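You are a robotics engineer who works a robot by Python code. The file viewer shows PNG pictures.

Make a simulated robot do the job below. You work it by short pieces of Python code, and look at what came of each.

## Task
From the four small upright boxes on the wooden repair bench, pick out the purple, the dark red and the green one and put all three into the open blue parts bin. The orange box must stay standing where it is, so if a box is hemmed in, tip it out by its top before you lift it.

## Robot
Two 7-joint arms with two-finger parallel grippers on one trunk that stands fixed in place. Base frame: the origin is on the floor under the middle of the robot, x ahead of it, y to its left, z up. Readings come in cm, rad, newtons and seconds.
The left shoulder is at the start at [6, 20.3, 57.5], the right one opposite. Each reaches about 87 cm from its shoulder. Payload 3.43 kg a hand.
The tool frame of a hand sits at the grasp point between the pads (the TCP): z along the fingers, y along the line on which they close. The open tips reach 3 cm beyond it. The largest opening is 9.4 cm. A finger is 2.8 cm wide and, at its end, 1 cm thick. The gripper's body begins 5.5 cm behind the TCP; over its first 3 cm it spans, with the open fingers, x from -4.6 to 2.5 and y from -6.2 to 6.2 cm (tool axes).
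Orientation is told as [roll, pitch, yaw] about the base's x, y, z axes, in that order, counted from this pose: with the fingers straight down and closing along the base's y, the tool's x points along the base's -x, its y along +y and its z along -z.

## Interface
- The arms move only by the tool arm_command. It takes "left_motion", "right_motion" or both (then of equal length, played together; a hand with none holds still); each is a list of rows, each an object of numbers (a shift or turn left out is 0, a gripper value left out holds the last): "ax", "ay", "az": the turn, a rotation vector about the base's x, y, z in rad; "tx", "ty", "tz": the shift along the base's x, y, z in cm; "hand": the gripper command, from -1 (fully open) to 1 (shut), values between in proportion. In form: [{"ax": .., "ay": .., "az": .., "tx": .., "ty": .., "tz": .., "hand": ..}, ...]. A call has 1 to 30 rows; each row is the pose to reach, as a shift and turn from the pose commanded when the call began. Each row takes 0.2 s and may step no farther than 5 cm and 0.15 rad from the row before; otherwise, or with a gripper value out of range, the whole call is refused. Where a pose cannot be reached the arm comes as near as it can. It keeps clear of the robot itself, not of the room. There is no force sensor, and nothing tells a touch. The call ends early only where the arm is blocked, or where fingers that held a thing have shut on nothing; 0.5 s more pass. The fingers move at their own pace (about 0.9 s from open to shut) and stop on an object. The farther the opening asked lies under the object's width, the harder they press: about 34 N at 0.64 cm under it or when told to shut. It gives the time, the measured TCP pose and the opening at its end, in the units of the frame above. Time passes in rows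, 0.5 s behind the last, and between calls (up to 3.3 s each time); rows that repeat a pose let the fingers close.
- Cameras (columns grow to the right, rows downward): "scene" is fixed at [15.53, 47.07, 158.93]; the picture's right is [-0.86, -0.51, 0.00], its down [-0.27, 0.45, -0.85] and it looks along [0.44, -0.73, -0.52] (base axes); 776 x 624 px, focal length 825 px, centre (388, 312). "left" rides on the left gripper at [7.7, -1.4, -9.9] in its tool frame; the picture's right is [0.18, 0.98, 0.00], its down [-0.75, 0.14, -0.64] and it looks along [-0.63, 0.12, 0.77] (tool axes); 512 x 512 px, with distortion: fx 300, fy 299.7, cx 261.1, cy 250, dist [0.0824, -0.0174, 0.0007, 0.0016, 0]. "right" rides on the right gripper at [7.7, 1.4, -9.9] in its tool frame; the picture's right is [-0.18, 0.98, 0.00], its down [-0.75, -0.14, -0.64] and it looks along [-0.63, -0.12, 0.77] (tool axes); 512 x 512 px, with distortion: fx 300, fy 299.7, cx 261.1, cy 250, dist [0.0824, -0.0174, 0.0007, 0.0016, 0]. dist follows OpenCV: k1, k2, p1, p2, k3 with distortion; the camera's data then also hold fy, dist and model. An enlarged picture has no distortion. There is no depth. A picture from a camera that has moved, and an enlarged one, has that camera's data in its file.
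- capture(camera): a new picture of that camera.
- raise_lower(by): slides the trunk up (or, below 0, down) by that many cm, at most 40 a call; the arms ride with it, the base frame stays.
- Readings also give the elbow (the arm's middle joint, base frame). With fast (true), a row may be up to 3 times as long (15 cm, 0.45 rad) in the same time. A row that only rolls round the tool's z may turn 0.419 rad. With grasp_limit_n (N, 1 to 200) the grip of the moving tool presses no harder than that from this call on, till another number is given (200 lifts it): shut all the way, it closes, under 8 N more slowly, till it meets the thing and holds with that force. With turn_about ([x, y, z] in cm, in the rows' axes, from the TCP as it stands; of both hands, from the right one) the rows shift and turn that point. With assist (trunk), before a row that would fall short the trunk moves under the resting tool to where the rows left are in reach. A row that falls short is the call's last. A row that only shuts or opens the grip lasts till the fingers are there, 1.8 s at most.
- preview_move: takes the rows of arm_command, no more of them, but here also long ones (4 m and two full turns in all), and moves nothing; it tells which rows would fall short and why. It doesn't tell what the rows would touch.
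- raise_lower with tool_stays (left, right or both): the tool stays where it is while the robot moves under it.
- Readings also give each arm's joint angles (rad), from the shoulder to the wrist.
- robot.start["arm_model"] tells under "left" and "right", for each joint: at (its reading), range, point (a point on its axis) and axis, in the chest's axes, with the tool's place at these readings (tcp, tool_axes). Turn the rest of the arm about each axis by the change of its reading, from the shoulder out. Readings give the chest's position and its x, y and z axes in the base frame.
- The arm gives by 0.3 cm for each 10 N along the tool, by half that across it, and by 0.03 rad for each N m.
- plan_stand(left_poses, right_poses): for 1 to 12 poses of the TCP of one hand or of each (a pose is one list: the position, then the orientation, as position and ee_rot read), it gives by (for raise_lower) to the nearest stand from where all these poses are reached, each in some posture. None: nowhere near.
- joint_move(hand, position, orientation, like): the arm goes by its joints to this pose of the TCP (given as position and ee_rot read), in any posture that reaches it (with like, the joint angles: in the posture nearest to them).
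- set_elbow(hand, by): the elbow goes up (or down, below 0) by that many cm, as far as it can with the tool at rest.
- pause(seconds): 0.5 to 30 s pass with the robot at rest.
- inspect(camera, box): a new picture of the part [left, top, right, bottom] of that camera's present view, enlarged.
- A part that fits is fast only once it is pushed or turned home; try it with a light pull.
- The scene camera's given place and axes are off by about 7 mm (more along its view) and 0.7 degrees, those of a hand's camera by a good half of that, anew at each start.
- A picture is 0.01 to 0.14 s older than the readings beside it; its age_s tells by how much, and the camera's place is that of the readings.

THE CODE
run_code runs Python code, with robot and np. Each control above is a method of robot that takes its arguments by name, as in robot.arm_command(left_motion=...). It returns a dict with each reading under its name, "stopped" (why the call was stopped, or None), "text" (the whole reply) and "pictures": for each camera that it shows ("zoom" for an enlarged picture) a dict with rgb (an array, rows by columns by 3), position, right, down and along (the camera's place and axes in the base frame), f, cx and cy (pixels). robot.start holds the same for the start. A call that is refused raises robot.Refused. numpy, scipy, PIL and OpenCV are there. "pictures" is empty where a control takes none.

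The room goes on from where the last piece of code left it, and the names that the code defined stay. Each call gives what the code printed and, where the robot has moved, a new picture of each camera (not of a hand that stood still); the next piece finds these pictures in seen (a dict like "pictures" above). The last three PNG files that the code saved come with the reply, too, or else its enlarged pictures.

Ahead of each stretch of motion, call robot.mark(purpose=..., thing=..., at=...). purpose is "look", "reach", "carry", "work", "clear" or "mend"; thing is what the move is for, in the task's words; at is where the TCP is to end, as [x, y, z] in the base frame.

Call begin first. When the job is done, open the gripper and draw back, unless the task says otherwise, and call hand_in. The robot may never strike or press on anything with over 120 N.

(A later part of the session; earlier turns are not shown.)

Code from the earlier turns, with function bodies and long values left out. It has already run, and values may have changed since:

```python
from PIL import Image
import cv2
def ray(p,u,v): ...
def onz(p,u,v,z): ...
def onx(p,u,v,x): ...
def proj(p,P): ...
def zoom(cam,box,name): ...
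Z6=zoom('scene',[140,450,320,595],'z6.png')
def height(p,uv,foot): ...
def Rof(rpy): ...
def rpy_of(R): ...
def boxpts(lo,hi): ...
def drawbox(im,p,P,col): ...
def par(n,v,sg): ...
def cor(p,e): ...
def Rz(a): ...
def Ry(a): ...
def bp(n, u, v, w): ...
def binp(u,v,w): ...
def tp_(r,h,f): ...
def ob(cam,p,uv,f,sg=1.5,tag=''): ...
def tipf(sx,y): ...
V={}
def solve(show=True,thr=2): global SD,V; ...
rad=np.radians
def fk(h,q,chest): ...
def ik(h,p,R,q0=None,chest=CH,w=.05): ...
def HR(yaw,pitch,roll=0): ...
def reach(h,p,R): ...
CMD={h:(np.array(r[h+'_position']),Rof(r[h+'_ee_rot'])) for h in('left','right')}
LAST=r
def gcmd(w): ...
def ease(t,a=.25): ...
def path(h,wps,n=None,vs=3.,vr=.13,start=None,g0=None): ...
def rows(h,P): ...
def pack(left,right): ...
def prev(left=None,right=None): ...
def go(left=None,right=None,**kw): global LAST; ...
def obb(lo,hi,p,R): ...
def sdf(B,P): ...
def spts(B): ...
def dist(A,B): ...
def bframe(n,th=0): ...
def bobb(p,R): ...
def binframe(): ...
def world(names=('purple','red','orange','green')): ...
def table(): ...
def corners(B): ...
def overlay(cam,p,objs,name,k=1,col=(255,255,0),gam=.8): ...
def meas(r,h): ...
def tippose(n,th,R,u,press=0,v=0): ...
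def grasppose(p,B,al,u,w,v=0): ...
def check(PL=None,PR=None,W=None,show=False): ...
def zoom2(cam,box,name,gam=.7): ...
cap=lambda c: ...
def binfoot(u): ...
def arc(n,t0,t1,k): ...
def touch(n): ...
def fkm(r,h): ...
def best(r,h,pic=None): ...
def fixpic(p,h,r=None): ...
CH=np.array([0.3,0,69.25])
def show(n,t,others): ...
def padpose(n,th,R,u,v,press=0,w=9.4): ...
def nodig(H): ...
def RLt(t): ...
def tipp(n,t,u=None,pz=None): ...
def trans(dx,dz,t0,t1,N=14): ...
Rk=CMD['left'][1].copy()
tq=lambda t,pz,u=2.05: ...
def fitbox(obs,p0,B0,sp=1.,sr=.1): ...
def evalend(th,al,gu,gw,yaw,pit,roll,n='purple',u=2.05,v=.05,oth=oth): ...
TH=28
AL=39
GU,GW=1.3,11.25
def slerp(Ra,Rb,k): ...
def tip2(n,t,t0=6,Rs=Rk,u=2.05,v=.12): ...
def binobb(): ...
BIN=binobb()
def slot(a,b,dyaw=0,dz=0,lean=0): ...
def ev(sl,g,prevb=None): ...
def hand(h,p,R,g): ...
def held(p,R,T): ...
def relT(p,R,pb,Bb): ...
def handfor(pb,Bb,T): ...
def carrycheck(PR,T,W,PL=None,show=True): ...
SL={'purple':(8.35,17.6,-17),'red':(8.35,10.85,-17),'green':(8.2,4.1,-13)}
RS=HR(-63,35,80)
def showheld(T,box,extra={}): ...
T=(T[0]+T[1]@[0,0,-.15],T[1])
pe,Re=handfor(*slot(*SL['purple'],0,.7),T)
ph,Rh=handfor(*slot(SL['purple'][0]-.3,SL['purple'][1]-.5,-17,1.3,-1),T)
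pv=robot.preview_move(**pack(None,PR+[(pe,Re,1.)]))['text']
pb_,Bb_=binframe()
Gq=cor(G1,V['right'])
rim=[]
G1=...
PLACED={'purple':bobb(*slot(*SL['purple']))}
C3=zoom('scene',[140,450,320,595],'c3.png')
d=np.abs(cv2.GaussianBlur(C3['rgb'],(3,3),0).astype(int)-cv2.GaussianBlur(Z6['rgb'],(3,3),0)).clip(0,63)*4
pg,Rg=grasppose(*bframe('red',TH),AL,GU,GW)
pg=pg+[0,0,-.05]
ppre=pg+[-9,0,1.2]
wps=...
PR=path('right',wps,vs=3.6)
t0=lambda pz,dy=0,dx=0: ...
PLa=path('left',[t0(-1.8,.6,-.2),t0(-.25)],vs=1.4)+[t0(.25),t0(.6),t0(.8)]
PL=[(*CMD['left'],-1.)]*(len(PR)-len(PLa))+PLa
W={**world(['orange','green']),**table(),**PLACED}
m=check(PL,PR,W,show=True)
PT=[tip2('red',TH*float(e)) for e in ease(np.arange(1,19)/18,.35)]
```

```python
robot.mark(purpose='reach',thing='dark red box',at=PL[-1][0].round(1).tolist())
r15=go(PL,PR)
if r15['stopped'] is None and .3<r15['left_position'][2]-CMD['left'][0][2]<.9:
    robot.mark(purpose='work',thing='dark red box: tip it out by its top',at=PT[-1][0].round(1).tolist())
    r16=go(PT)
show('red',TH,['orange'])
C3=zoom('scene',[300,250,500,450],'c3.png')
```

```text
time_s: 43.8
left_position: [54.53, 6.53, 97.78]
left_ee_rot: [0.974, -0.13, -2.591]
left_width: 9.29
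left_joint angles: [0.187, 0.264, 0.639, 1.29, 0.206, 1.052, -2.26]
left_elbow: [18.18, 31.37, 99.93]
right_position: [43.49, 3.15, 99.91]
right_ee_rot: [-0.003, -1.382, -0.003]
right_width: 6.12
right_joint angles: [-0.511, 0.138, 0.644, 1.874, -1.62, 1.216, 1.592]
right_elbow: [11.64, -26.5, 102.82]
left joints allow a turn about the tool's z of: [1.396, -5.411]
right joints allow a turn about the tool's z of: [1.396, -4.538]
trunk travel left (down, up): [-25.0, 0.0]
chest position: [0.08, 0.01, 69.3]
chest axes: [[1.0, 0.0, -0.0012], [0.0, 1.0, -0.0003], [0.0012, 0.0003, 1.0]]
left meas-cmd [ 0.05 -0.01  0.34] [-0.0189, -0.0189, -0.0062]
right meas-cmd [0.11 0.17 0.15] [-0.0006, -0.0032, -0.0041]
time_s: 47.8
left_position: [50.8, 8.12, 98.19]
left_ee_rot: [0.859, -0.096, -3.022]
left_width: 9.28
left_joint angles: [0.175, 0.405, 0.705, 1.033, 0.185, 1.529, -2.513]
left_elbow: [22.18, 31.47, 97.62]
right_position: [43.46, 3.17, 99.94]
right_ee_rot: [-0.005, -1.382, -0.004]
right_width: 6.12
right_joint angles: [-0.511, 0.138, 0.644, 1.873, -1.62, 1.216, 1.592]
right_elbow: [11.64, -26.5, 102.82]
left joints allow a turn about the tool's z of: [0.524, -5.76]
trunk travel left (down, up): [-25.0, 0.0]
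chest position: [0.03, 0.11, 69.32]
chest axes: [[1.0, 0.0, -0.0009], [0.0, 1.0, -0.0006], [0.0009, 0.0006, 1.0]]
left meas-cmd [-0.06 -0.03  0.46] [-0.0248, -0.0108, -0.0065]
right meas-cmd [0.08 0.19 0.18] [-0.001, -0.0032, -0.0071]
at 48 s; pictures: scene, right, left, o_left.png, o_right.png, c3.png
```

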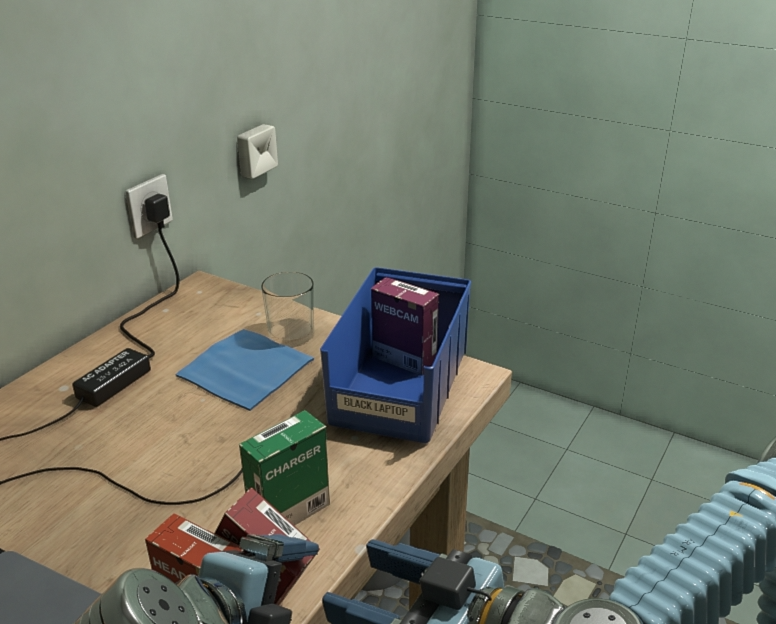

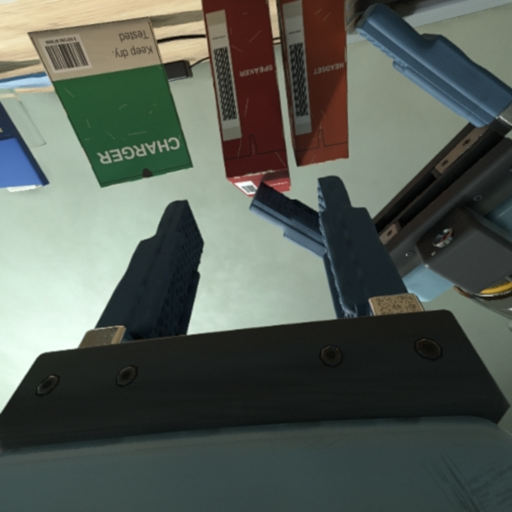

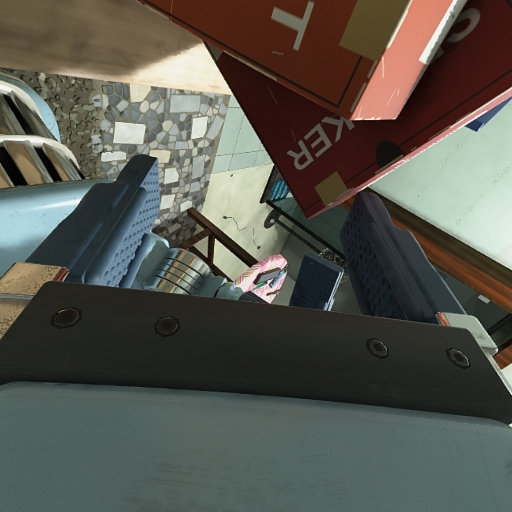

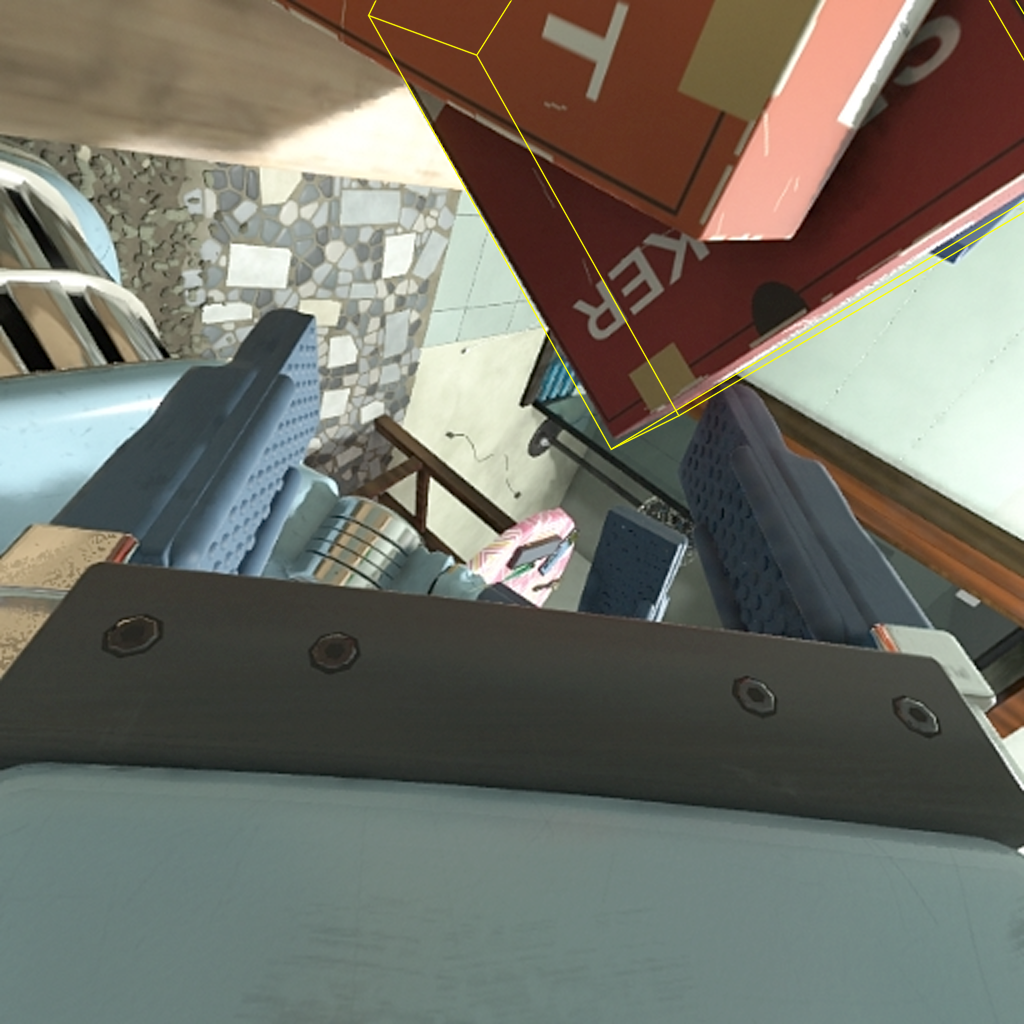

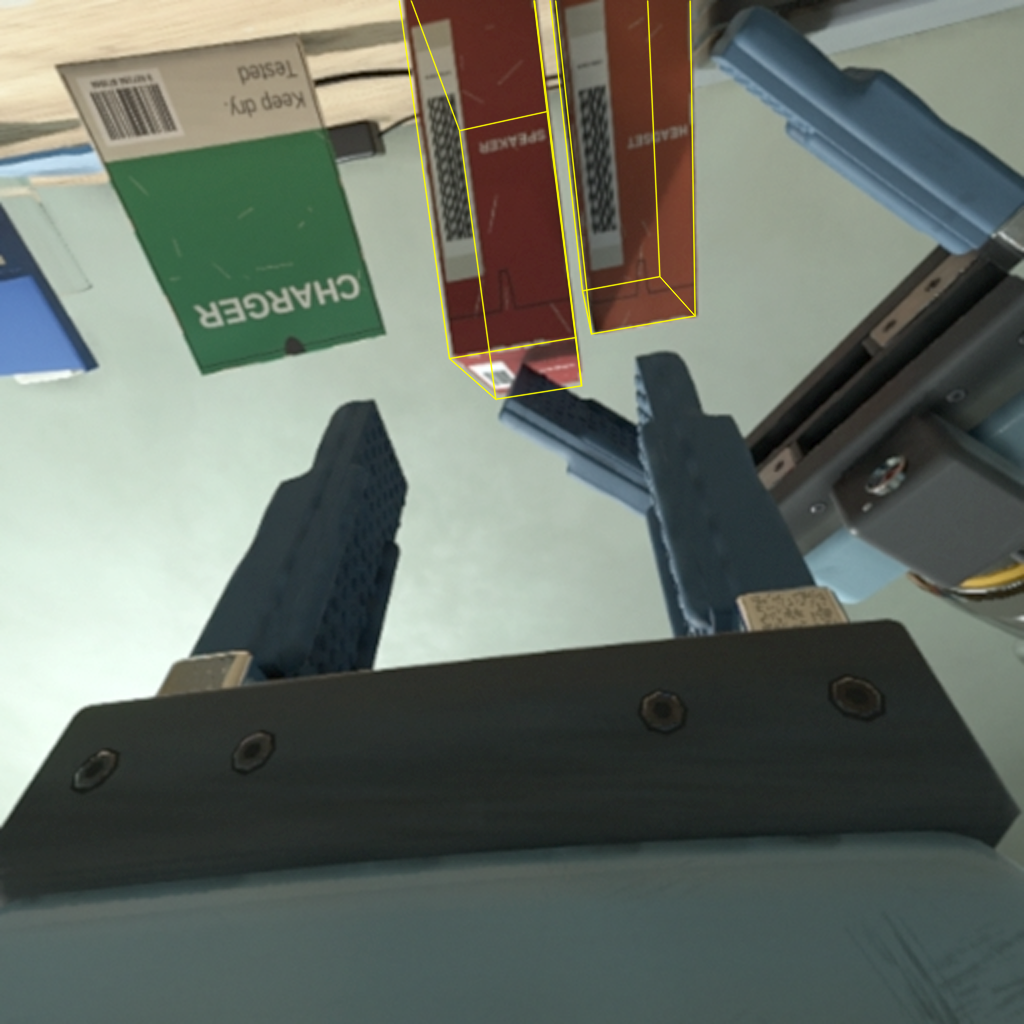

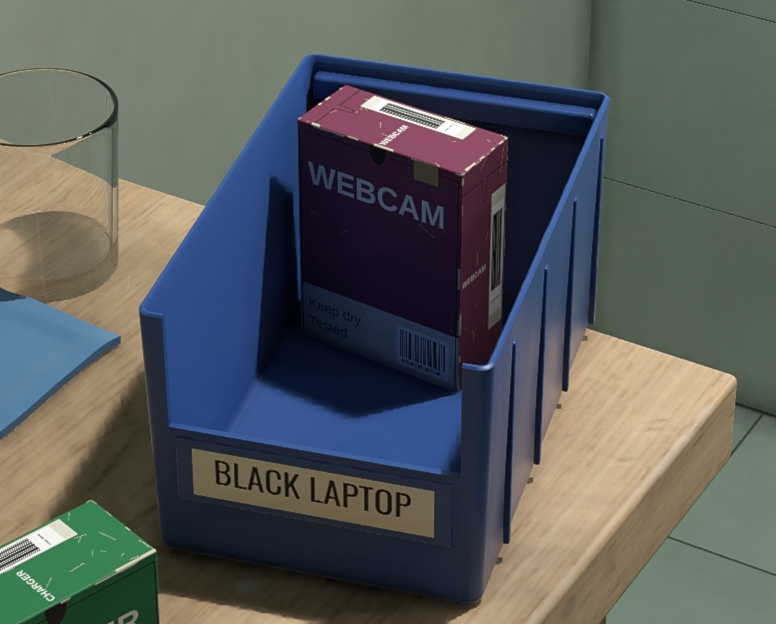

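```python
G=cap('right');pa,Ra=best(r16,'right',G);print(pa-CMD['right'][0])
pgc=pg+[-.03,-.1,-.03]
PR=path('right',[(pgc+[-3.5,0,.35],Rg,None),(pgc,Rg,None)],vs=1.8)
HLm=hand('left',*best(r16,'left'),-.98)
dd=min(dist(hand('right',*x),HLm) for x in PR);print(dd,dist(hand('right',pg,Rg,gcmd(4.2)),HLm),dist(hand('right',*PR[-1]),W))
PR=PR+[(pgc,Rg,1.)]
pv=robot.preview_move(**pack(None,PR))['text'];print(pv)
if dd[0]>.8 and 'every row is in reach' in pv:
    robot.mark(purpose='reach',thing='dark red box',at=pg.round(1).tolist())
    r17=go(None,PR)
    G1,Zs=showheld(T,[180,470,370,624])
```

```text
[0.09 0.12 0.19]
(1.61, 'fin+', 'fin+') (1.07, 'fin+', 'tip+') (0.94, 'tip+', 'orange')
every row is in reach
time_s: 50.7
left_position: [50.78, 8.1, 98.24]
left_ee_rot: [0.864, -0.093, -3.024]
left_width: 9.27
left_joint angles: [0.176, 0.403, 0.707, 1.035, 0.188, 1.529, -2.515]
left_elbow: [22.18, 31.47, 97.62]
right_position: [52.36, 2.96, 98.6]
right_ee_rot: [-0.01, -1.381, 0.004]
right_width: 4.26
right_joint angles: [-0.44, 0.279, 0.564, 1.74, -1.74, 1.089, 1.578]
right_elbow: [16.57, -24.81, 102.02]
right joints allow a turn about the tool's z of: [1.396, -4.538]
trunk travel left (down, up): [-25.0, 0.0]
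chest position: [0.04, 0.1, 69.33]
chest axes: [[1.0, 0.0, -0.0011], [0.0, 1.0, -0.0006], [0.0011, 0.0006, 1.0]]
left meas-cmd [-0.08 -0.05  0.51] [-0.0294, -0.0143, -0.008]
right meas-cmd [0.01 0.08 0.07] [-0.0019, -0.0022, -0.004]
at 51 s; pictures: scene, right, o_right.png, o_scene.png
```

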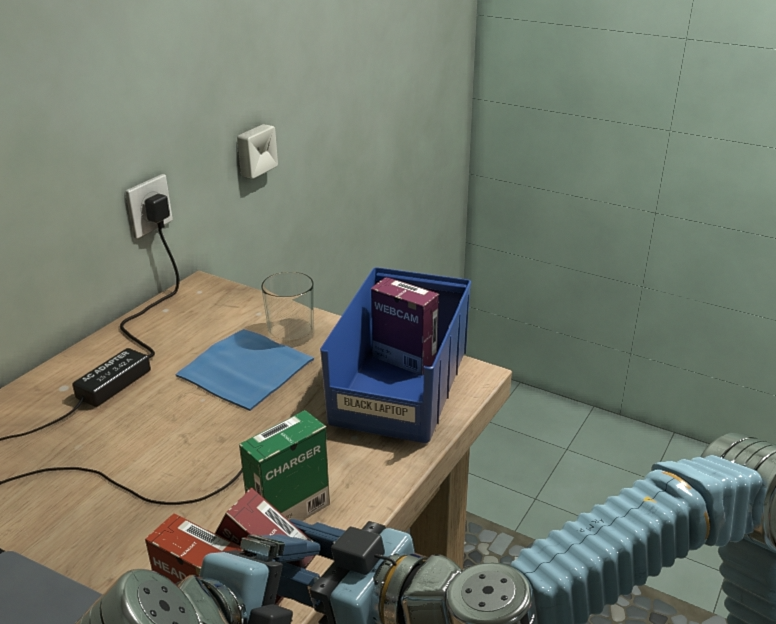

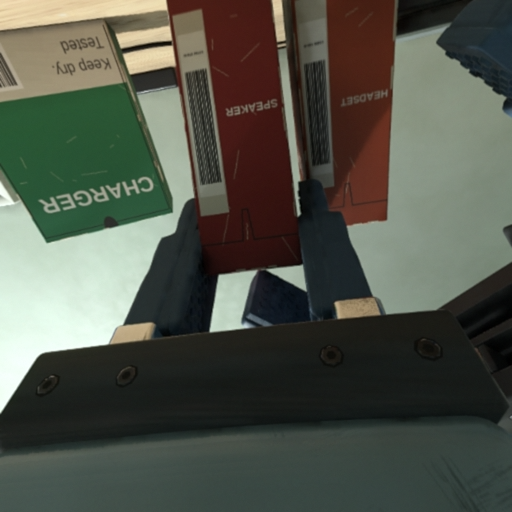

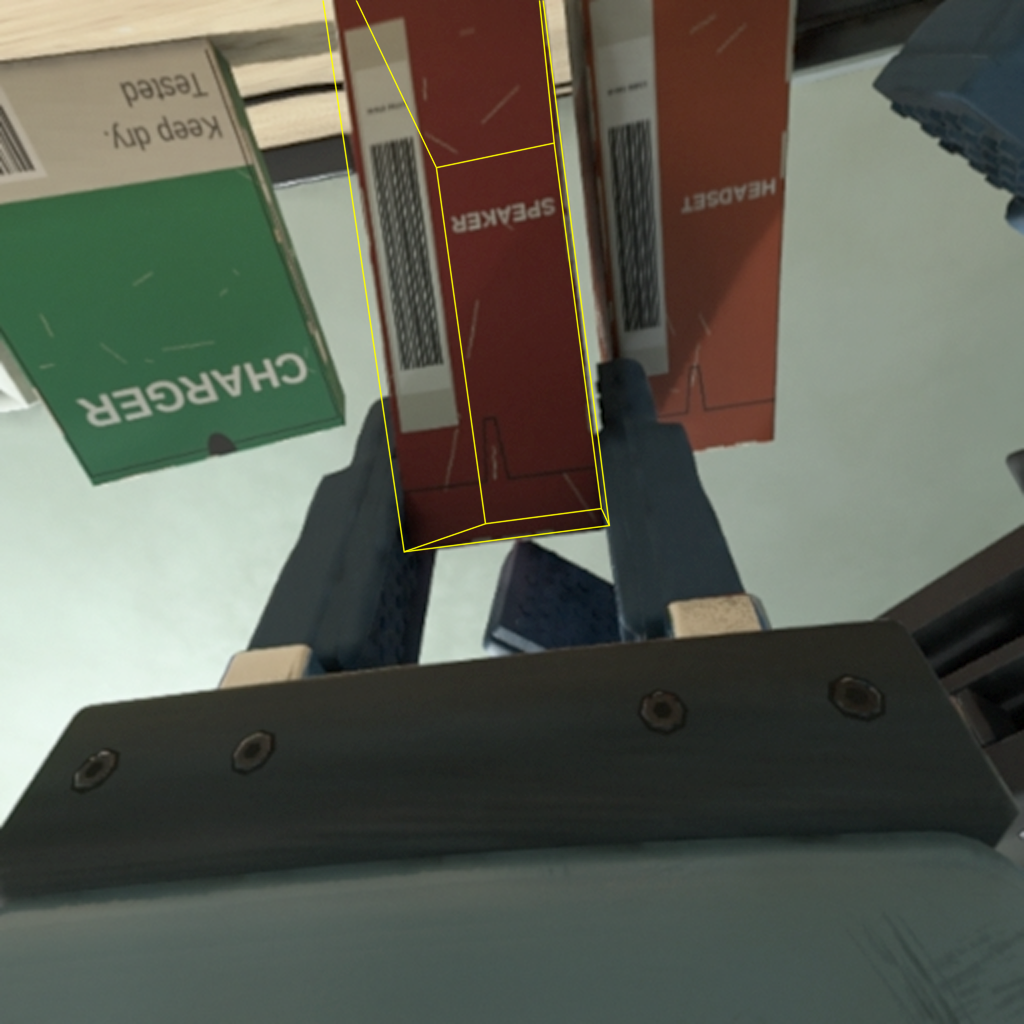

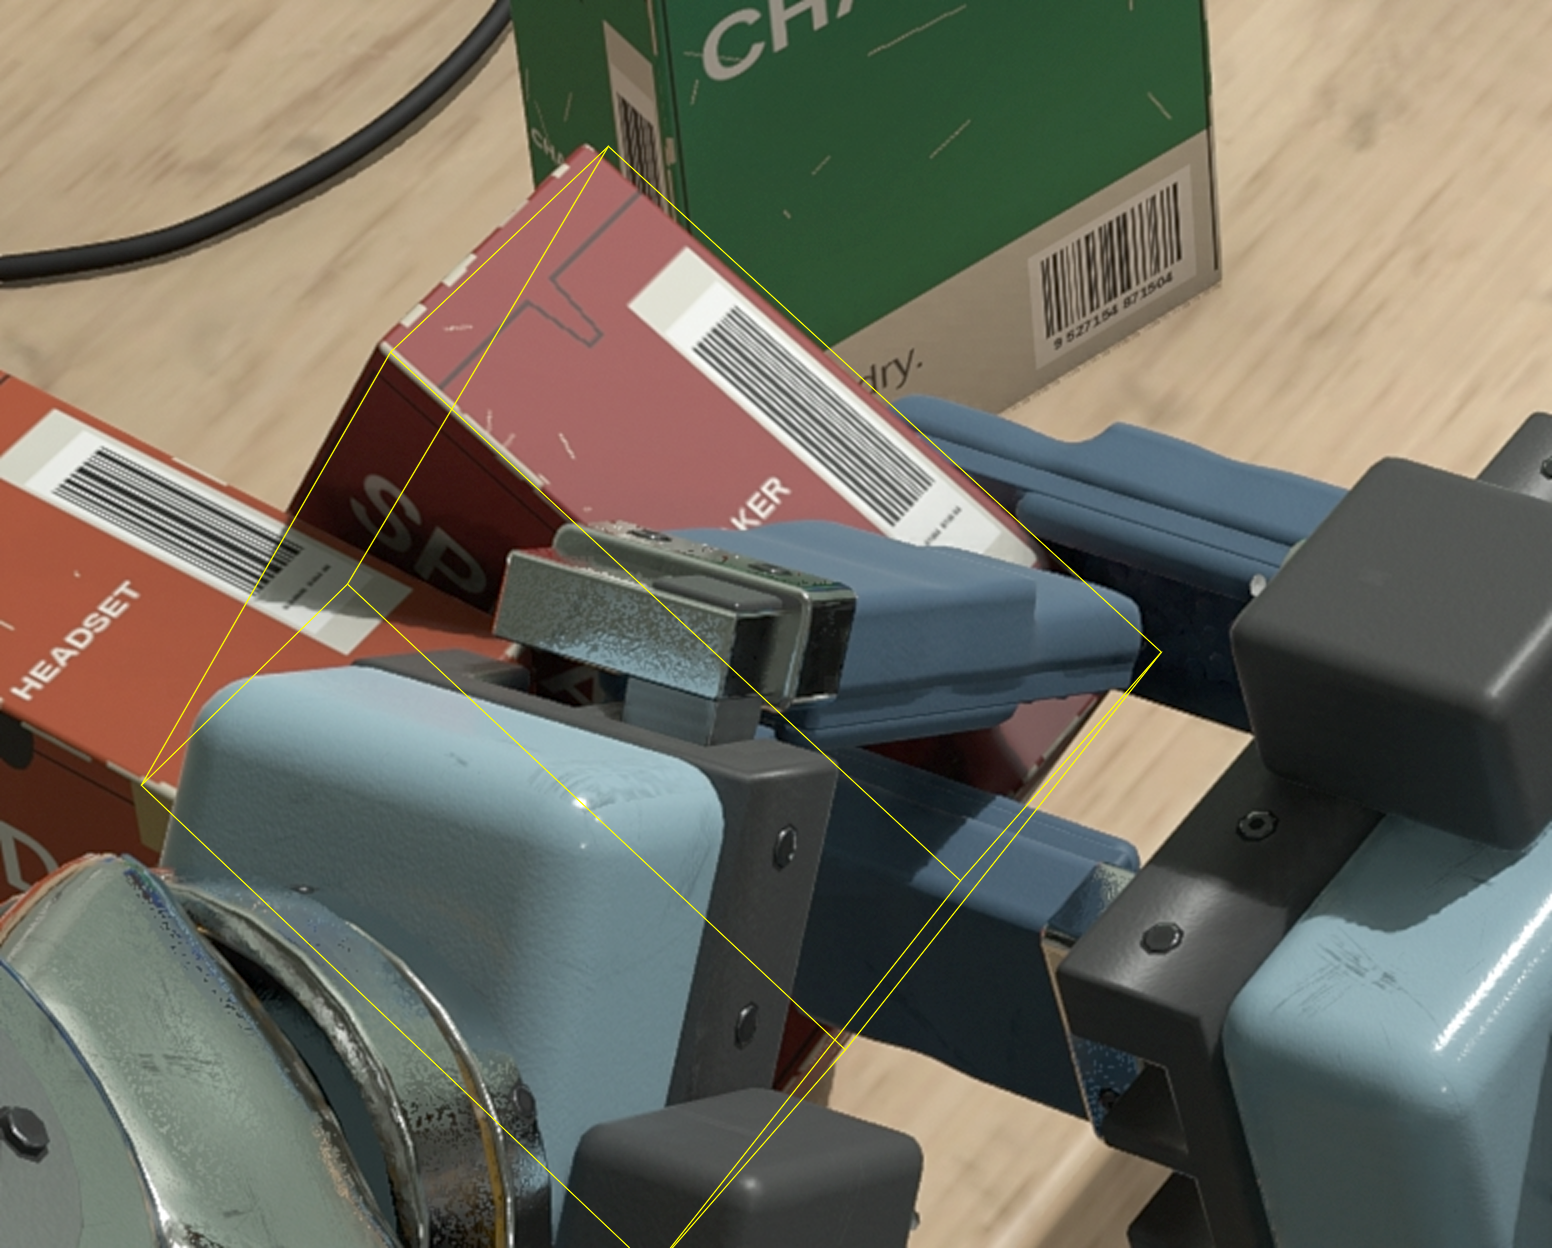

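```python
pbx,Bbx=fitbox([('scene',C3,(347,85),(1,-.5,1),1.5),('scene',C3,(298,121),(1,.5,1),1.5),('scene',C3,(508,135),(0,-.5,1),1.5),('scene',C3,(462,174),(0,.5,1),1.5)],*slot(*SL['purple']),sp=.2,sr=.02);print(slot(*SL['purple'])[0])
p0,Rr0=CMD['right'];pl0,Rl0=CMD['left']
pe,Re=handfor(*slot(*SL['red'],0,.7),T);ph,Rh=handfor(*slot(SL['red'][0]-.3,SL['red'][1]-.8,-17,1.8,-1),T)
wps=[(p0+[-1.0,-.4,1.6],Rr0,1.),(np.array([49.2,-3,103.2]),HR(0,21),1.),(np.array([48.9,-12.5,106.4]),HR(0,32),1.),(np.array([50.9,-17.2,107.2]),HR(2,35),1.),(np.array([56.5,-22.2,107.8]),HR(5,36),1.),(np.array([59.4,-30.5,107.7]),HR(3,36),1.),(np.array([61.2,-34.8,105.2]),HR(0,37),1.),(ph,Rh,1.)]
PR=[(p0,Rr0,1.)]*3+path('right',wps,vs=2.8)
PL=path('left',[(pl0+[-.2,.5,1.8],Rl0,-1.),(pl0+[-.8,4.5,3.8],slerp(Rl0,RS,.15),-1.),(np.array([43,22,103.]),RS,-1.)],vs=2.2)
m=carrycheck(PR,T,W,PL);m=carrycheck(PR[5:],T,W,PL[5:],show=False);print(len(PR),m)
pv=robot.preview_move(**pack(PL,PR+[(pe,Re,1.)]))['text'];print(pv)
if m[0][0]>1.1 and m[1][0]>.9 and m[2][0]>2 and 'every row is in reach' in pv:
    robot.mark(purpose='carry',thing='dark red box',at=pe.round(1).tolist())
    r18=go(PL,PR)
    G1,Zs=showheld(T,[300,240,560,450],PLACED)
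```

```text
box [ 63.   -43.27  88.4 ] roll,pitch,yaw [-0.54  0.62 -3.02] res 0.6
[ 63.03 -43.25  88.43]
0 [52.35  2.88 98.53] (-0.16, 'box', 'table') (0.95, 'tip+', 'orange') (-0.13, 'box', 'tip+') (3.73, 'tip+', 'orange') 48.1
1 [52.35  2.88 98.53] (-0.16, 'box', 'table') (0.95, 'tip+', 'orange') (1.03, 'box', 'tip+') (4.1, 'tip+', 'orange') 48.1
2 [52.35  2.88 98.53] (-0.16, 'box', 'table') (0.95, 'tip+', 'orange') (1.85, 'fin+', 'tip+') (4.26, 'tip+', 'orange') 48.1
3 [52.07  2.82 98.99] (0.29, 'box', 'table') (1.23, 'tip+', 'orange') (2.2, 'fin+', 'tip+') (4.71, 'tip+', 'orange') 48.2
4 [ 51.24   2.39 100.3 ] (1.23, 'box', 'orange') (2.23, 'tip+', 'orange') (3.11, 'fin+', 'tip+') (5.34, 'tip+', 'orange') 48.5
5 [ 50.13   0.58 101.69] (2.78, 'box', 'table') (4.01, 'tip+', 'orange') (6.04, 'fin+', 'tip+') (6.49, 'tip+', 'orange') 49.1
6 [ 49.37  -1.8  102.71] (2.57, 'box', 'green') (6.21, 'tip+', 'orange') (9.74, 'body', 'tip+') (8.19, 'tip+', 'orange') 50.1
7 [ 49.12  -4.27 103.74] (2.6, 'box', 'green') (8.45, 'tip+', 'orange') (13.61, 'body', 'tip+') (10.04, 'tip+', 'orange') 51.2
8 [ 49.01  -6.79 104.71] (2.46, 'box', 'green') (9.6, 'tip-', 'green') (17.55, 'body', 'tip+') (11.93, 'tip+', 'orange') 52.4
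9 [ 48.93  -9.34 105.57] (2.23, 'box', 'green') (9.56, 'tip-', 'green') (21.03, 'body', 'tip+') (13.16, 'tip+', 'orange') 53.5
10 [ 48.9  -11.95 106.27] (2.27, 'box', 'green') (9.97, 'tip-', 'green') (23.96, 'body', 'tip+') (13.57, 'tip+', 'orange') 54.5
11 [ 49.38 -14.52 106.79] (2.17, 'box', 'green') (9.8, 'tip+', 'green') (26.58, 'body', 'tip+') (13.57, 'tip+', 'orange') 55.6
12 [ 50.68 -16.86 107.15] (1.97, 'box', 'green') (9.0, 'tip+', 'green') (29.02, 'body', 'tip+') (13.57, 'tip+', 'orange') 56.8
13 [ 52.49 -18.81 107.45] (3.05, 'box', 'green') (7.53, 'tip-', 'post0') (31.13, 'body', 'tip+') (13.57, 'tip+', 'orange') 58.1
14 [ 54.68 -20.37 107.69] (3.75, 'box', 'green') (6.29, 'tip-', 'post0') (32.98, 'body', 'tip+') (13.57, 'tip+', 'orange') 59.6
15 [ 56.55 -22.28 107.8 ] (2.83, 'box', 'lip') (5.67, 'tip-', 'post0') (35.16, 'body', 'tip+') (13.57, 'tip+', 'orange') 60.9
16 [ 57.62 -24.75 107.79] (1.5, 'box', 'post0') (5.54, 'tip-', 'post0') (37.72, 'body', 'tip+') (13.57, 'tip+', 'orange') 61.6
17 [ 58.4  -27.33 107.76] (1.39, 'box', 'post0') (5.91, 'tip-', 'post0') (40.3, 'body', 'tip+') (13.57, 'tip+', 'orange') 62.3
18 [ 59.18 -29.91 107.72] (1.35, 'box', 'lip') (6.05, 'tip-', 'near') (42.84, 'body', 'tip+') (13.57, 'tip+', 'orange') 63.1
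19 [ 60.13 -32.35 107.18] (1.72, 'box', 'far') (5.75, 'tip-', 'near') (45.14, 'body', 'tip+') (13.57, 'tip+', 'orange') 63.7
20 [ 61.01 -34.4  105.68] (1.5, 'box', 'far') (4.37, 'tip-', 'purple') (46.86, 'body', 'tip+') (13.57, 'tip+', 'orange') 63.6
21 [ 61.62 -35.62 103.54] (1.35, 'box', 'far') (2.4, 'tip-', 'purple') (47.74, 'body', 'tip+') (13.57, 'tip+', 'orange') 62.7
22 [ 61.84 -36.01 101.98] (1.31, 'box', 'far') (1.91, 'fin-', 'near') (47.95, 'wrist', 'tip+') (13.57, 'tip+', 'orange') 61.9
23 [ 61.9  -36.07 101.45] (1.3, 'box', 'far') (1.51, 'fin-', 'near') (47.9, 'wrist', 'tip+') (13.57, 'tip+', 'orange') 61.6
24 [(1.3, 'box', 'far'), (1.51, 'fin-', 'near'), (6.04, 'fin+', 'tip+'), (6.49, 'tip+', 'orange'), 63.7]
every row is in reach
time_s: 55.8
left_position: [42.97, 21.9, 103.06]
left_ee_rot: [0.959, -0.142, -2.578]
left_width: 9.16
left_joint angles: [0.611, -0.108, 0.52, 1.326, 0.606, 1.518, -2.574]
left_elbow: [6.31, 30.27, 102.35]
right_position: [62.01, -36.18, 101.45]
right_ee_rot: [-0.002, -0.914, -0.045]
right_width: 4.26
right_joint angles: [0.171, 0.229, 0.279, 0.993, -0.431, 1.016, -0.012]
right_elbow: [17.05, -32.21, 99.7]
left joints allow a turn about the tool's z of: [0.349, -5.76]
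right joints allow a turn about the tool's z of: [3.142, -3.142]
trunk travel left (down, up): [-25.0, 0.0]
chest position: [0.09, 0.14, 69.37]
chest axes: [[1.0, 0.0, -0.0019], [0.0, 1.0, 0.0002], [0.0019, -0.0002, 1.0]]
left meas-cmd [-0.03 -0.1   0.06] [-0.0048, -0.004, -0.0075]
right meas-cmd [ 0.11 -0.11 -0.  ] [-0.0015, -0.0064, -0.0067]
at 56 s; pictures: scene, right, left, o_right.png, o_scene.png
```

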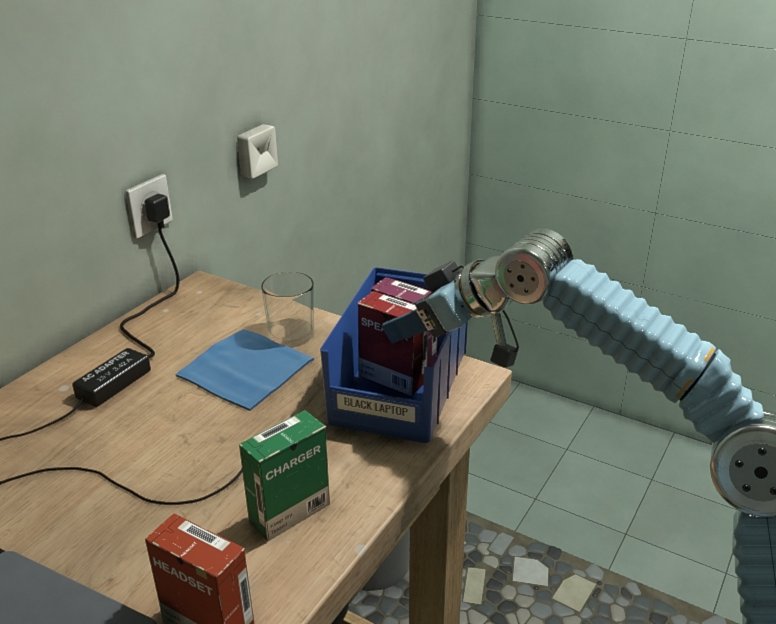

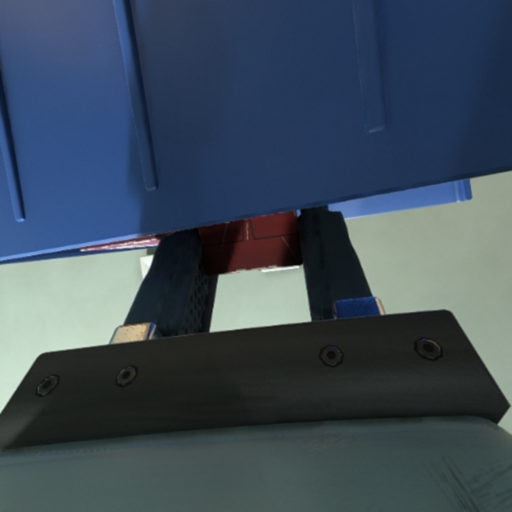

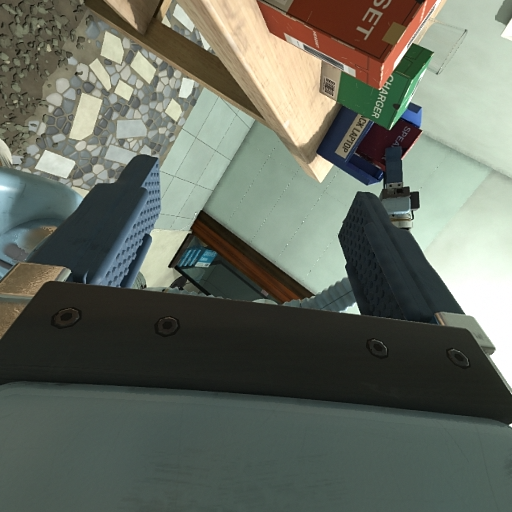

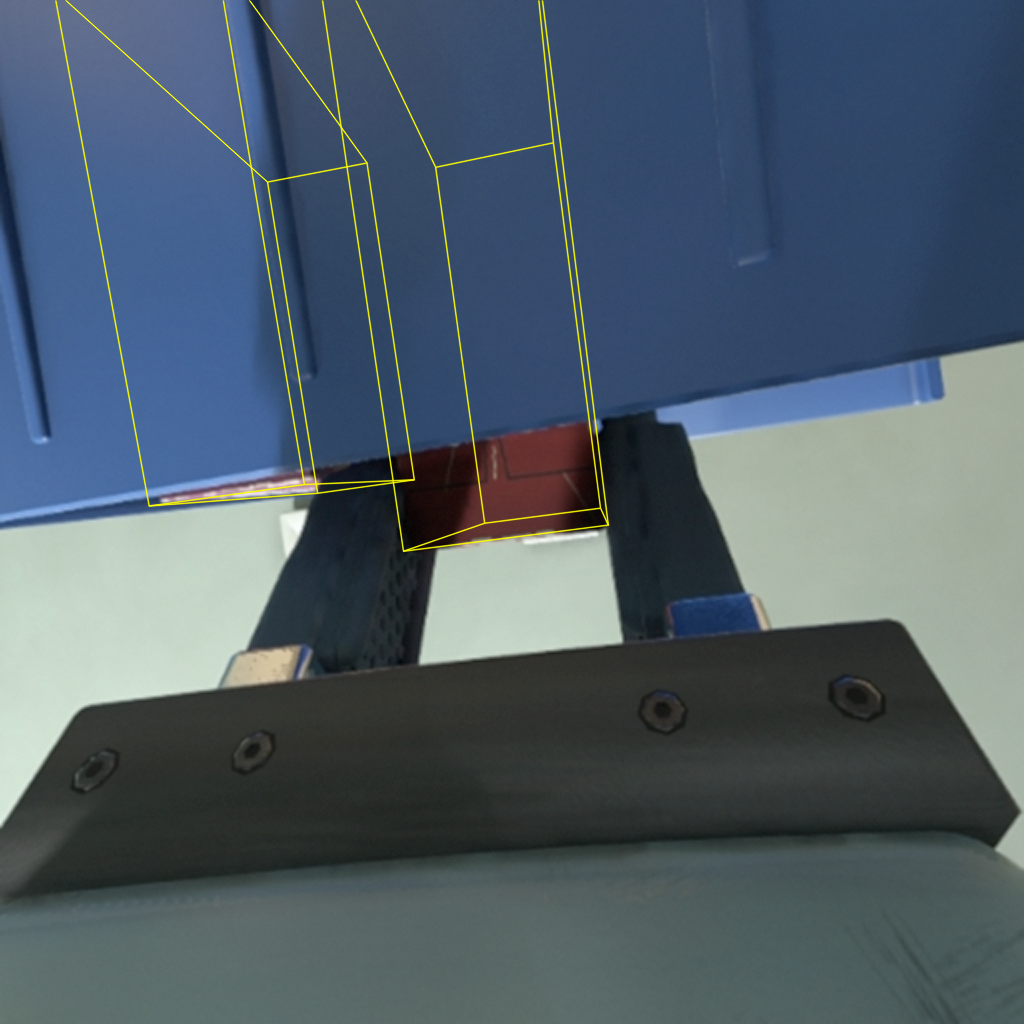

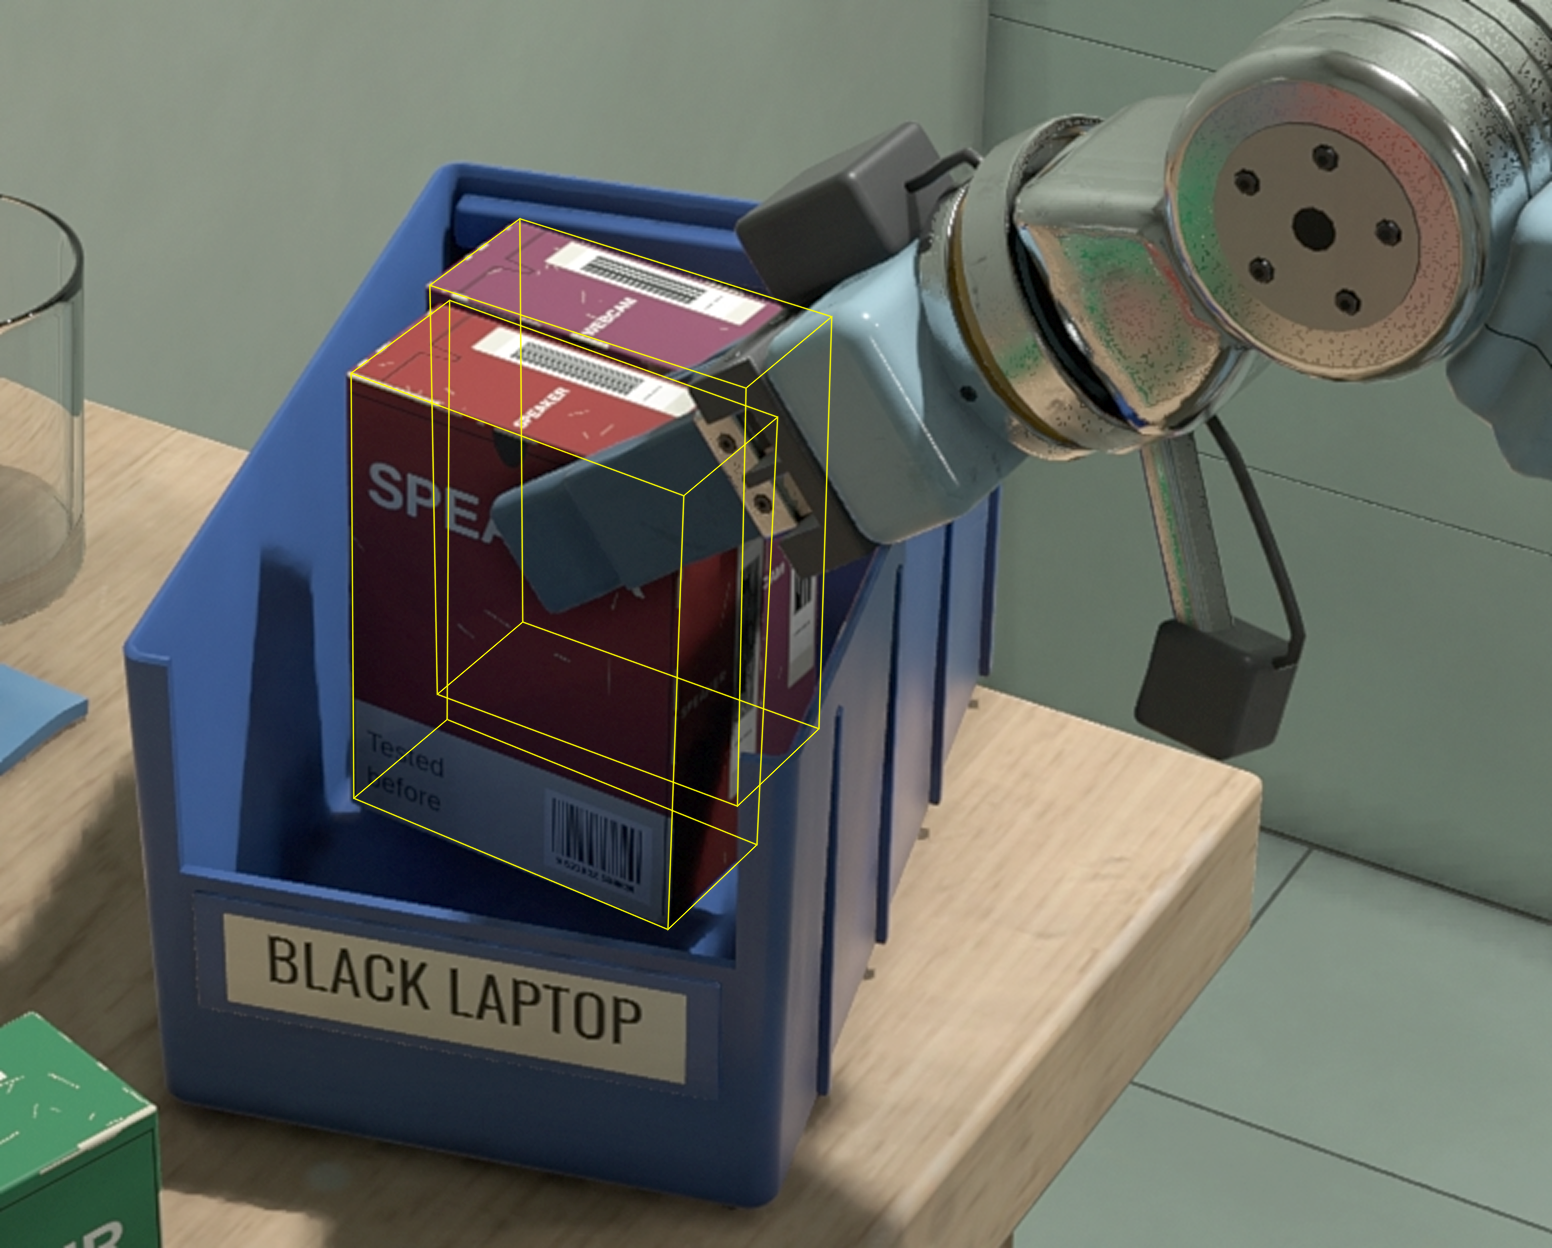

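```python
print(dist(hand('right',pe,Re,gcmd(4.9)),PLACED),dist(hand('right',pe,Re,gcmd(4.9)),BIN))
P2={**PLACED,'red':bobb(*slot(*SL['red']))}
def greengrasp(al,u,w,dy):
    p,B=bframe('green');c=p+B@[u+1.3,0,0];B2=B@Rz(rad(dy));return grasppose(c-B2@[u+1.3,0,0],B2,al,u,w)
for al,u,w,dy in[(25,2,12.3,-2),(25,2,12.1,-3),(22,2,12.3,-1),(27,2,12.1,-4),(24,2.2,12.1,-2),(20,2.5,12.2,0)]:
    p,R=greengrasp(al,u,w,dy);q,e=ik('right',p,R,r18['right_joint angles'])
    print((al,u,w,dy),p,round(reach('right',p,R),1),q,dist(hand('right',p,R,gcmd(8)),{**BIN,**P2}),fk('right',q,CH)[2][[3,5]].round(1).tolist())
    for sl in[(8.0,4.1,-13,0,3),(7.6,4.1,-13,0,5),(7.2,4.1,-13,0,7)]:
        bf=slot(*sl);p,R=grasppose(*bf,al,u,w);H=hand('right',p,R,gcmd(4.9));print('    ',sl,dist(H,BIN),dist({'b':bobb(*bf)},BIN),dist(H,P2))
```

```text
(0.53, 'fin-', 'purple') (0.74, 'fin-', 'near')
(25, 2, 12.3, -2) [ 62.67 -11.71 100.37] 64.7 [ 0.2   0.66  0.85  0.67  0.05  1.37 -0.92] (2.0, 'cam', 'post0') [[29.1, -30.9, 92.8], [56.5, -29.2, 109.2]]
     (8.0, 4.1, -13, 0, 3) (0.97, 'body', 'near') (0.68, 'b', 'lip') (0.27, 'fin-', 'red')
     (7.6, 4.1, -13, 0, 5) (1.39, 'body', 'near') (0.68, 'b', 'lip') (0.18, 'fin-', 'red')
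     (7.2, 4.1, -13, 0, 7) (1.8, 'body', 'post0') (0.69, 'b', 'lip') (0.09, 'fin-', 'red')
(25, 2, 12.1, -3) [ 62.64 -11.7  100.17] 64.3 [ 0.23  0.64  0.86  0.72  0.06  1.33 -0.92] (1.98, 'cam', 'post0') [[28.6, -31.5, 93.1], [56.1, -29.1, 109.0]]
     (8.0, 4.1, -13, 0, 3) (0.77, 'body', 'near') (0.68, 'b', 'lip') (0.27, 'fin-', 'red')
     (7.6, 4.1, -13, 0, 5) (1.19, 'body', 'near') (0.68, 'b', 'lip') (0.18, 'fin-', 'red')
     (7.2, 4.1, -13, 0, 7) (1.6, 'body', 'post0') (0.69, 'b', 'lip') (0.09, 'fin-', 'red')
(22, 2, 12.3, -1) [ 62.69 -11.71 100.37] 64.3 [ 0.25  0.66  0.9   0.72  0.09  1.33 -0.95] (1.81, 'cam', 'lip') [[29.0, -31.9, 92.6], [56.7, -29.7, 108.2]]
     (8.0, 4.1, -13, 0, 3) (0.66, 'body', 'post0') (0.68, 'b', 'lip') (0.27, 'fin-', 'red')
     (7.6, 4.1, -13, 0, 5) (1.08, 'body', 'post0') (0.68, 'b', 'lip') (0.18, 'fin-', 'red')
     (7.2, 4.1, -13, 0, 7) (1.48, 'body', 'near') (0.69, 'b', 'lip') (0.09, 'fin-', 'red')
(27, 2, 12.1, -4) [ 62.62 -11.69 100.17] 64.5 [ 0.2   0.64  0.83  0.7   0.03  1.35 -0.89] (1.89, 'cam', 'post0') [[28.6, -30.9, 93.4], [55.9, -28.7, 109.6]]
     (8.0, 4.1, -13, 0, 3) (0.98, 'body', 'near') (0.68, 'b', 'lip') (0.27, 'fin-', 'red')
     (7.6, 4.1, -13, 0, 5) (1.4, 'body', 'near') (0.68, 'b', 'lip') (0.18, 'fin-', 'red')
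     (7.2, 4.1, -13, 0, 7) (1.81, 'body', 'post0') (0.69, 'b', 'lip') (0.09, 'fin-', 'red')
(24, 2.2, 12.1, -2) [ 62.73 -11.52 100.17] 64.4 [ 0.23  0.65  0.87  0.71  0.06  1.33 -0.93] (2.1, 'cam', 'lip') [[28.9, -31.5, 92.8], [56.5, -29.2, 108.7]]
     (8.0, 4.1, -13, 0, 3) (0.66, 'body', 'post0') (0.68, 'b', 'lip') (0.27, 'fin-', 'red')
     (7.6, 4.1, -13, 0, 5) (1.07, 'body', 'near') (0.68, 'b', 'lip') (0.18, 'fin-', 'red')
     (7.2, 4.1, -13, 0, 7) (1.47, 'body', 'post0') (0.69, 'b', 'lip') (0.09, 'fin-', 'red')
(20, 2.5, 12.2, 0) [ 62.86 -11.24 100.27] 64.1 [ 0.27  0.67  0.93  0.73  0.11  1.3  -0.97] (1.97, 'cam', 'lip') [[29.2, -32.2, 92.2], [57.1, -29.6, 107.4]]
     (8.0, 4.1, -13, 0, 3) (0.32, 'body', 'near') (0.68, 'b', 'lip') (0.27, 'fin-', 'red')
     (7.6, 4.1, -13, 0, 5) (0.72, 'body', 'near') (0.68, 'b', 'lip') (0.18, 'fin-', 'red')
     (7.2, 4.1, -13, 0, 7) (1.11, 'body', 'near') (0.69, 'b', 'lip') (0.09, 'fin-', 'red')
at 56 s; pictures: none, as the robot has not moved
```

```python
SL['red']=(8.35,10.95,-17)
pe,Re=handfor(*slot(*SL['red'],0,.7),T)
PR=path('right',[(pe+[-.1,0.05,.45],Re,1.),(pe,Re,1.)],vs=.7)
r19=go(None,PR)
robot.mark(purpose='clear',thing='dark red box',at=(pe-7*Re[:,2]).round(1).tolist())
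r20=go(None,[(pe,Re,gcmd(4.85))])
G1,Zs=showheld(T,[300,240,560,450],PLACED)
PLACED['red']=bobb(*slot(*SL['red']))
W={**world(['orange','green']),**table(),**PLACED}
GG=(25,2,12.1,-2.5)
pg,Rg=greengrasp(*GG)
ppre=pg+[-1.4,-1.0,3.6];Rpre=HR(57,24)
wps=[(pe-3*Re[:,2]+[0,0,.8],Re,gcmd(4.85)),(pe-6.5*Re[:,2]+[0,.6,1.2],HR(0,36),gcmd(4.85)),(np.array([56,-23,105.6]),HR(27,28),gcmd(8)),(ppre,Rpre,gcmd(8)),(pg+[-.25,-.2,1.2],HR(67,24.5),gcmd(8)),(pg,Rg,gcmd(8))]
PR=path('right',wps,vs=2.6,vr=.12)
def forearm(P):
    q=np.array(LAST['right_joint angles']);o=[]
    for p,R,g in P:
        q,e=ik('right',p,R,q);J=fk('right',q,CH)[2];L=np.linspace(J[4],J[5],30);o.append(min(sdf(B,L).min() for B in {**BIN,**PLACED,**table()}.values()))
    return np.array(o)
for i,x in enumerate(PR): print(i,x[0],dist(hand('right',*x),W),round(reach('right',*x[:2]),1))
print(forearm(PR[::2]+PR[-1:]));prev(None,PR)
```

```text
time_s: 58.0
left_position: [42.98, 21.91, 103.06]
left_ee_rot: [0.959, -0.142, -2.578]
left_width: 9.16
left_joint angles: [0.611, -0.108, 0.52, 1.326, 0.606, 1.517, -2.574]
left_elbow: [6.31, 30.27, 102.35]
right_position: [62.93, -36.75, 99.9]
right_ee_rot: [-0.008, -0.885, -0.038]
right_width: 4.26
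right_joint angles: [0.18, 0.262, 0.272, 0.974, -0.428, 1.03, -0.028]
right_elbow: [18.43, -32.48, 99.19]
right joints allow a turn about the tool's z of: [3.142, -3.142]
trunk travel left (down, up): [-25.0, 0.0]
chest position: [0.1, 0.14, 69.36]
chest axes: [[1.0, 0.0, -0.002], [0.0, 1.0, 0.0001], [0.002, -0.0001, 1.0]]
left meas-cmd [-0.02 -0.09  0.06] [-0.0048, -0.004, -0.0075]
right meas-cmd [0.18 0.13 0.02] [-0.0054, -0.0069, -0.0043]
time_s: 58.6
left_position: [42.97, 21.91, 103.06]
left_ee_rot: [0.959, -0.142, -2.578]
left_width: 9.16
left_joint angles: [0.611, -0.108, 0.52, 1.326, 0.606, 1.517, -2.574]
left_elbow: [6.31, 30.27, 102.35]
right_position: [62.9, -36.78, 99.9]
right_ee_rot: [-0.009, -0.881, -0.038]
right_width: 4.89
right_joint angles: [0.18, 0.262, 0.272, 0.972, -0.426, 1.031, -0.03]
right_elbow: [18.43, -32.48, 99.19]
right joints allow a turn about the tool's z of: [3.142, -3.142]
trunk travel left (down, up): [-25.0, 0.0]
chest position: [0.09, 0.14, 69.37]
chest axes: [[1.0, 0.0, -0.0019], [0.0, 1.0, 0.0001], [0.0019, -0.0001, 1.0]]
left meas-cmd [-0.03 -0.09  0.06] [-0.0048, -0.004, -0.0075]
right meas-cmd [0.15 0.1  0.02] [-0.0059, -0.0029, -0.0051]
0 [ 62.44 -36.88 100.27] (0.44, 'tip+', 'red') 61.9
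1 [ 61.5  -36.85 101.42] (0.43, 'tip+', 'red') 62.1
2 [ 59.91 -36.73 103.17] (0.41, 'tip-', 'red') 62.3
3 [ 58.2  -36.33 104.91] (2.01, 'tip-', 'near') 61.7
4 [ 57.07 -34.38 105.39] (2.38, 'tip-', 'near') 60.2
5 [ 56.62 -31.94 105.49] (2.79, 'tip+', 'post0') 59.3
6 [ 56.34 -29.47 105.54] (3.26, 'tip-', 'near') 58.7
7 [ 56.14 -27.   105.58] (3.71, 'tip-', 'near') 58.2
8 [ 56.02 -24.52 105.6 ] (3.77, 'tip-', 'post0') 58.0
9 [ 56.08 -22.04 105.58] (4.48, 'fin-', 'post0') 58.0
10 [ 56.77 -19.66 105.44] (5.38, 'body', 'post0') 58.4
11 [ 57.83 -17.44 105.17] (4.24, 'tip+', 'green') 59.1
12 [ 59.12 -15.35 104.79] (3.27, 'tip-', 'green') 60.1
13 [ 60.49 -13.52 104.24] (1.91, 'tip-', 'green') 61.5
14 [ 61.5 -12.5 103.5] (1.78, 'tip-', 'green') 62.9
15 [ 62.22 -12.03 101.96] (1.65, 'fin-', 'green') 63.9
16 [ 62.57 -11.77 100.66] (1.79, 'fin-', 'green') 64.3
17 [ 62.65 -11.7  100.17] (1.88, 'fin-', 'green') 64.4
[16.36 20.11 23.03 22.74 21.76 19.49 15.72 11.79  7.89  7.35]
every row is in reach
at 59 s; pictures: scene, right, o_right.png, o_scene.png
```

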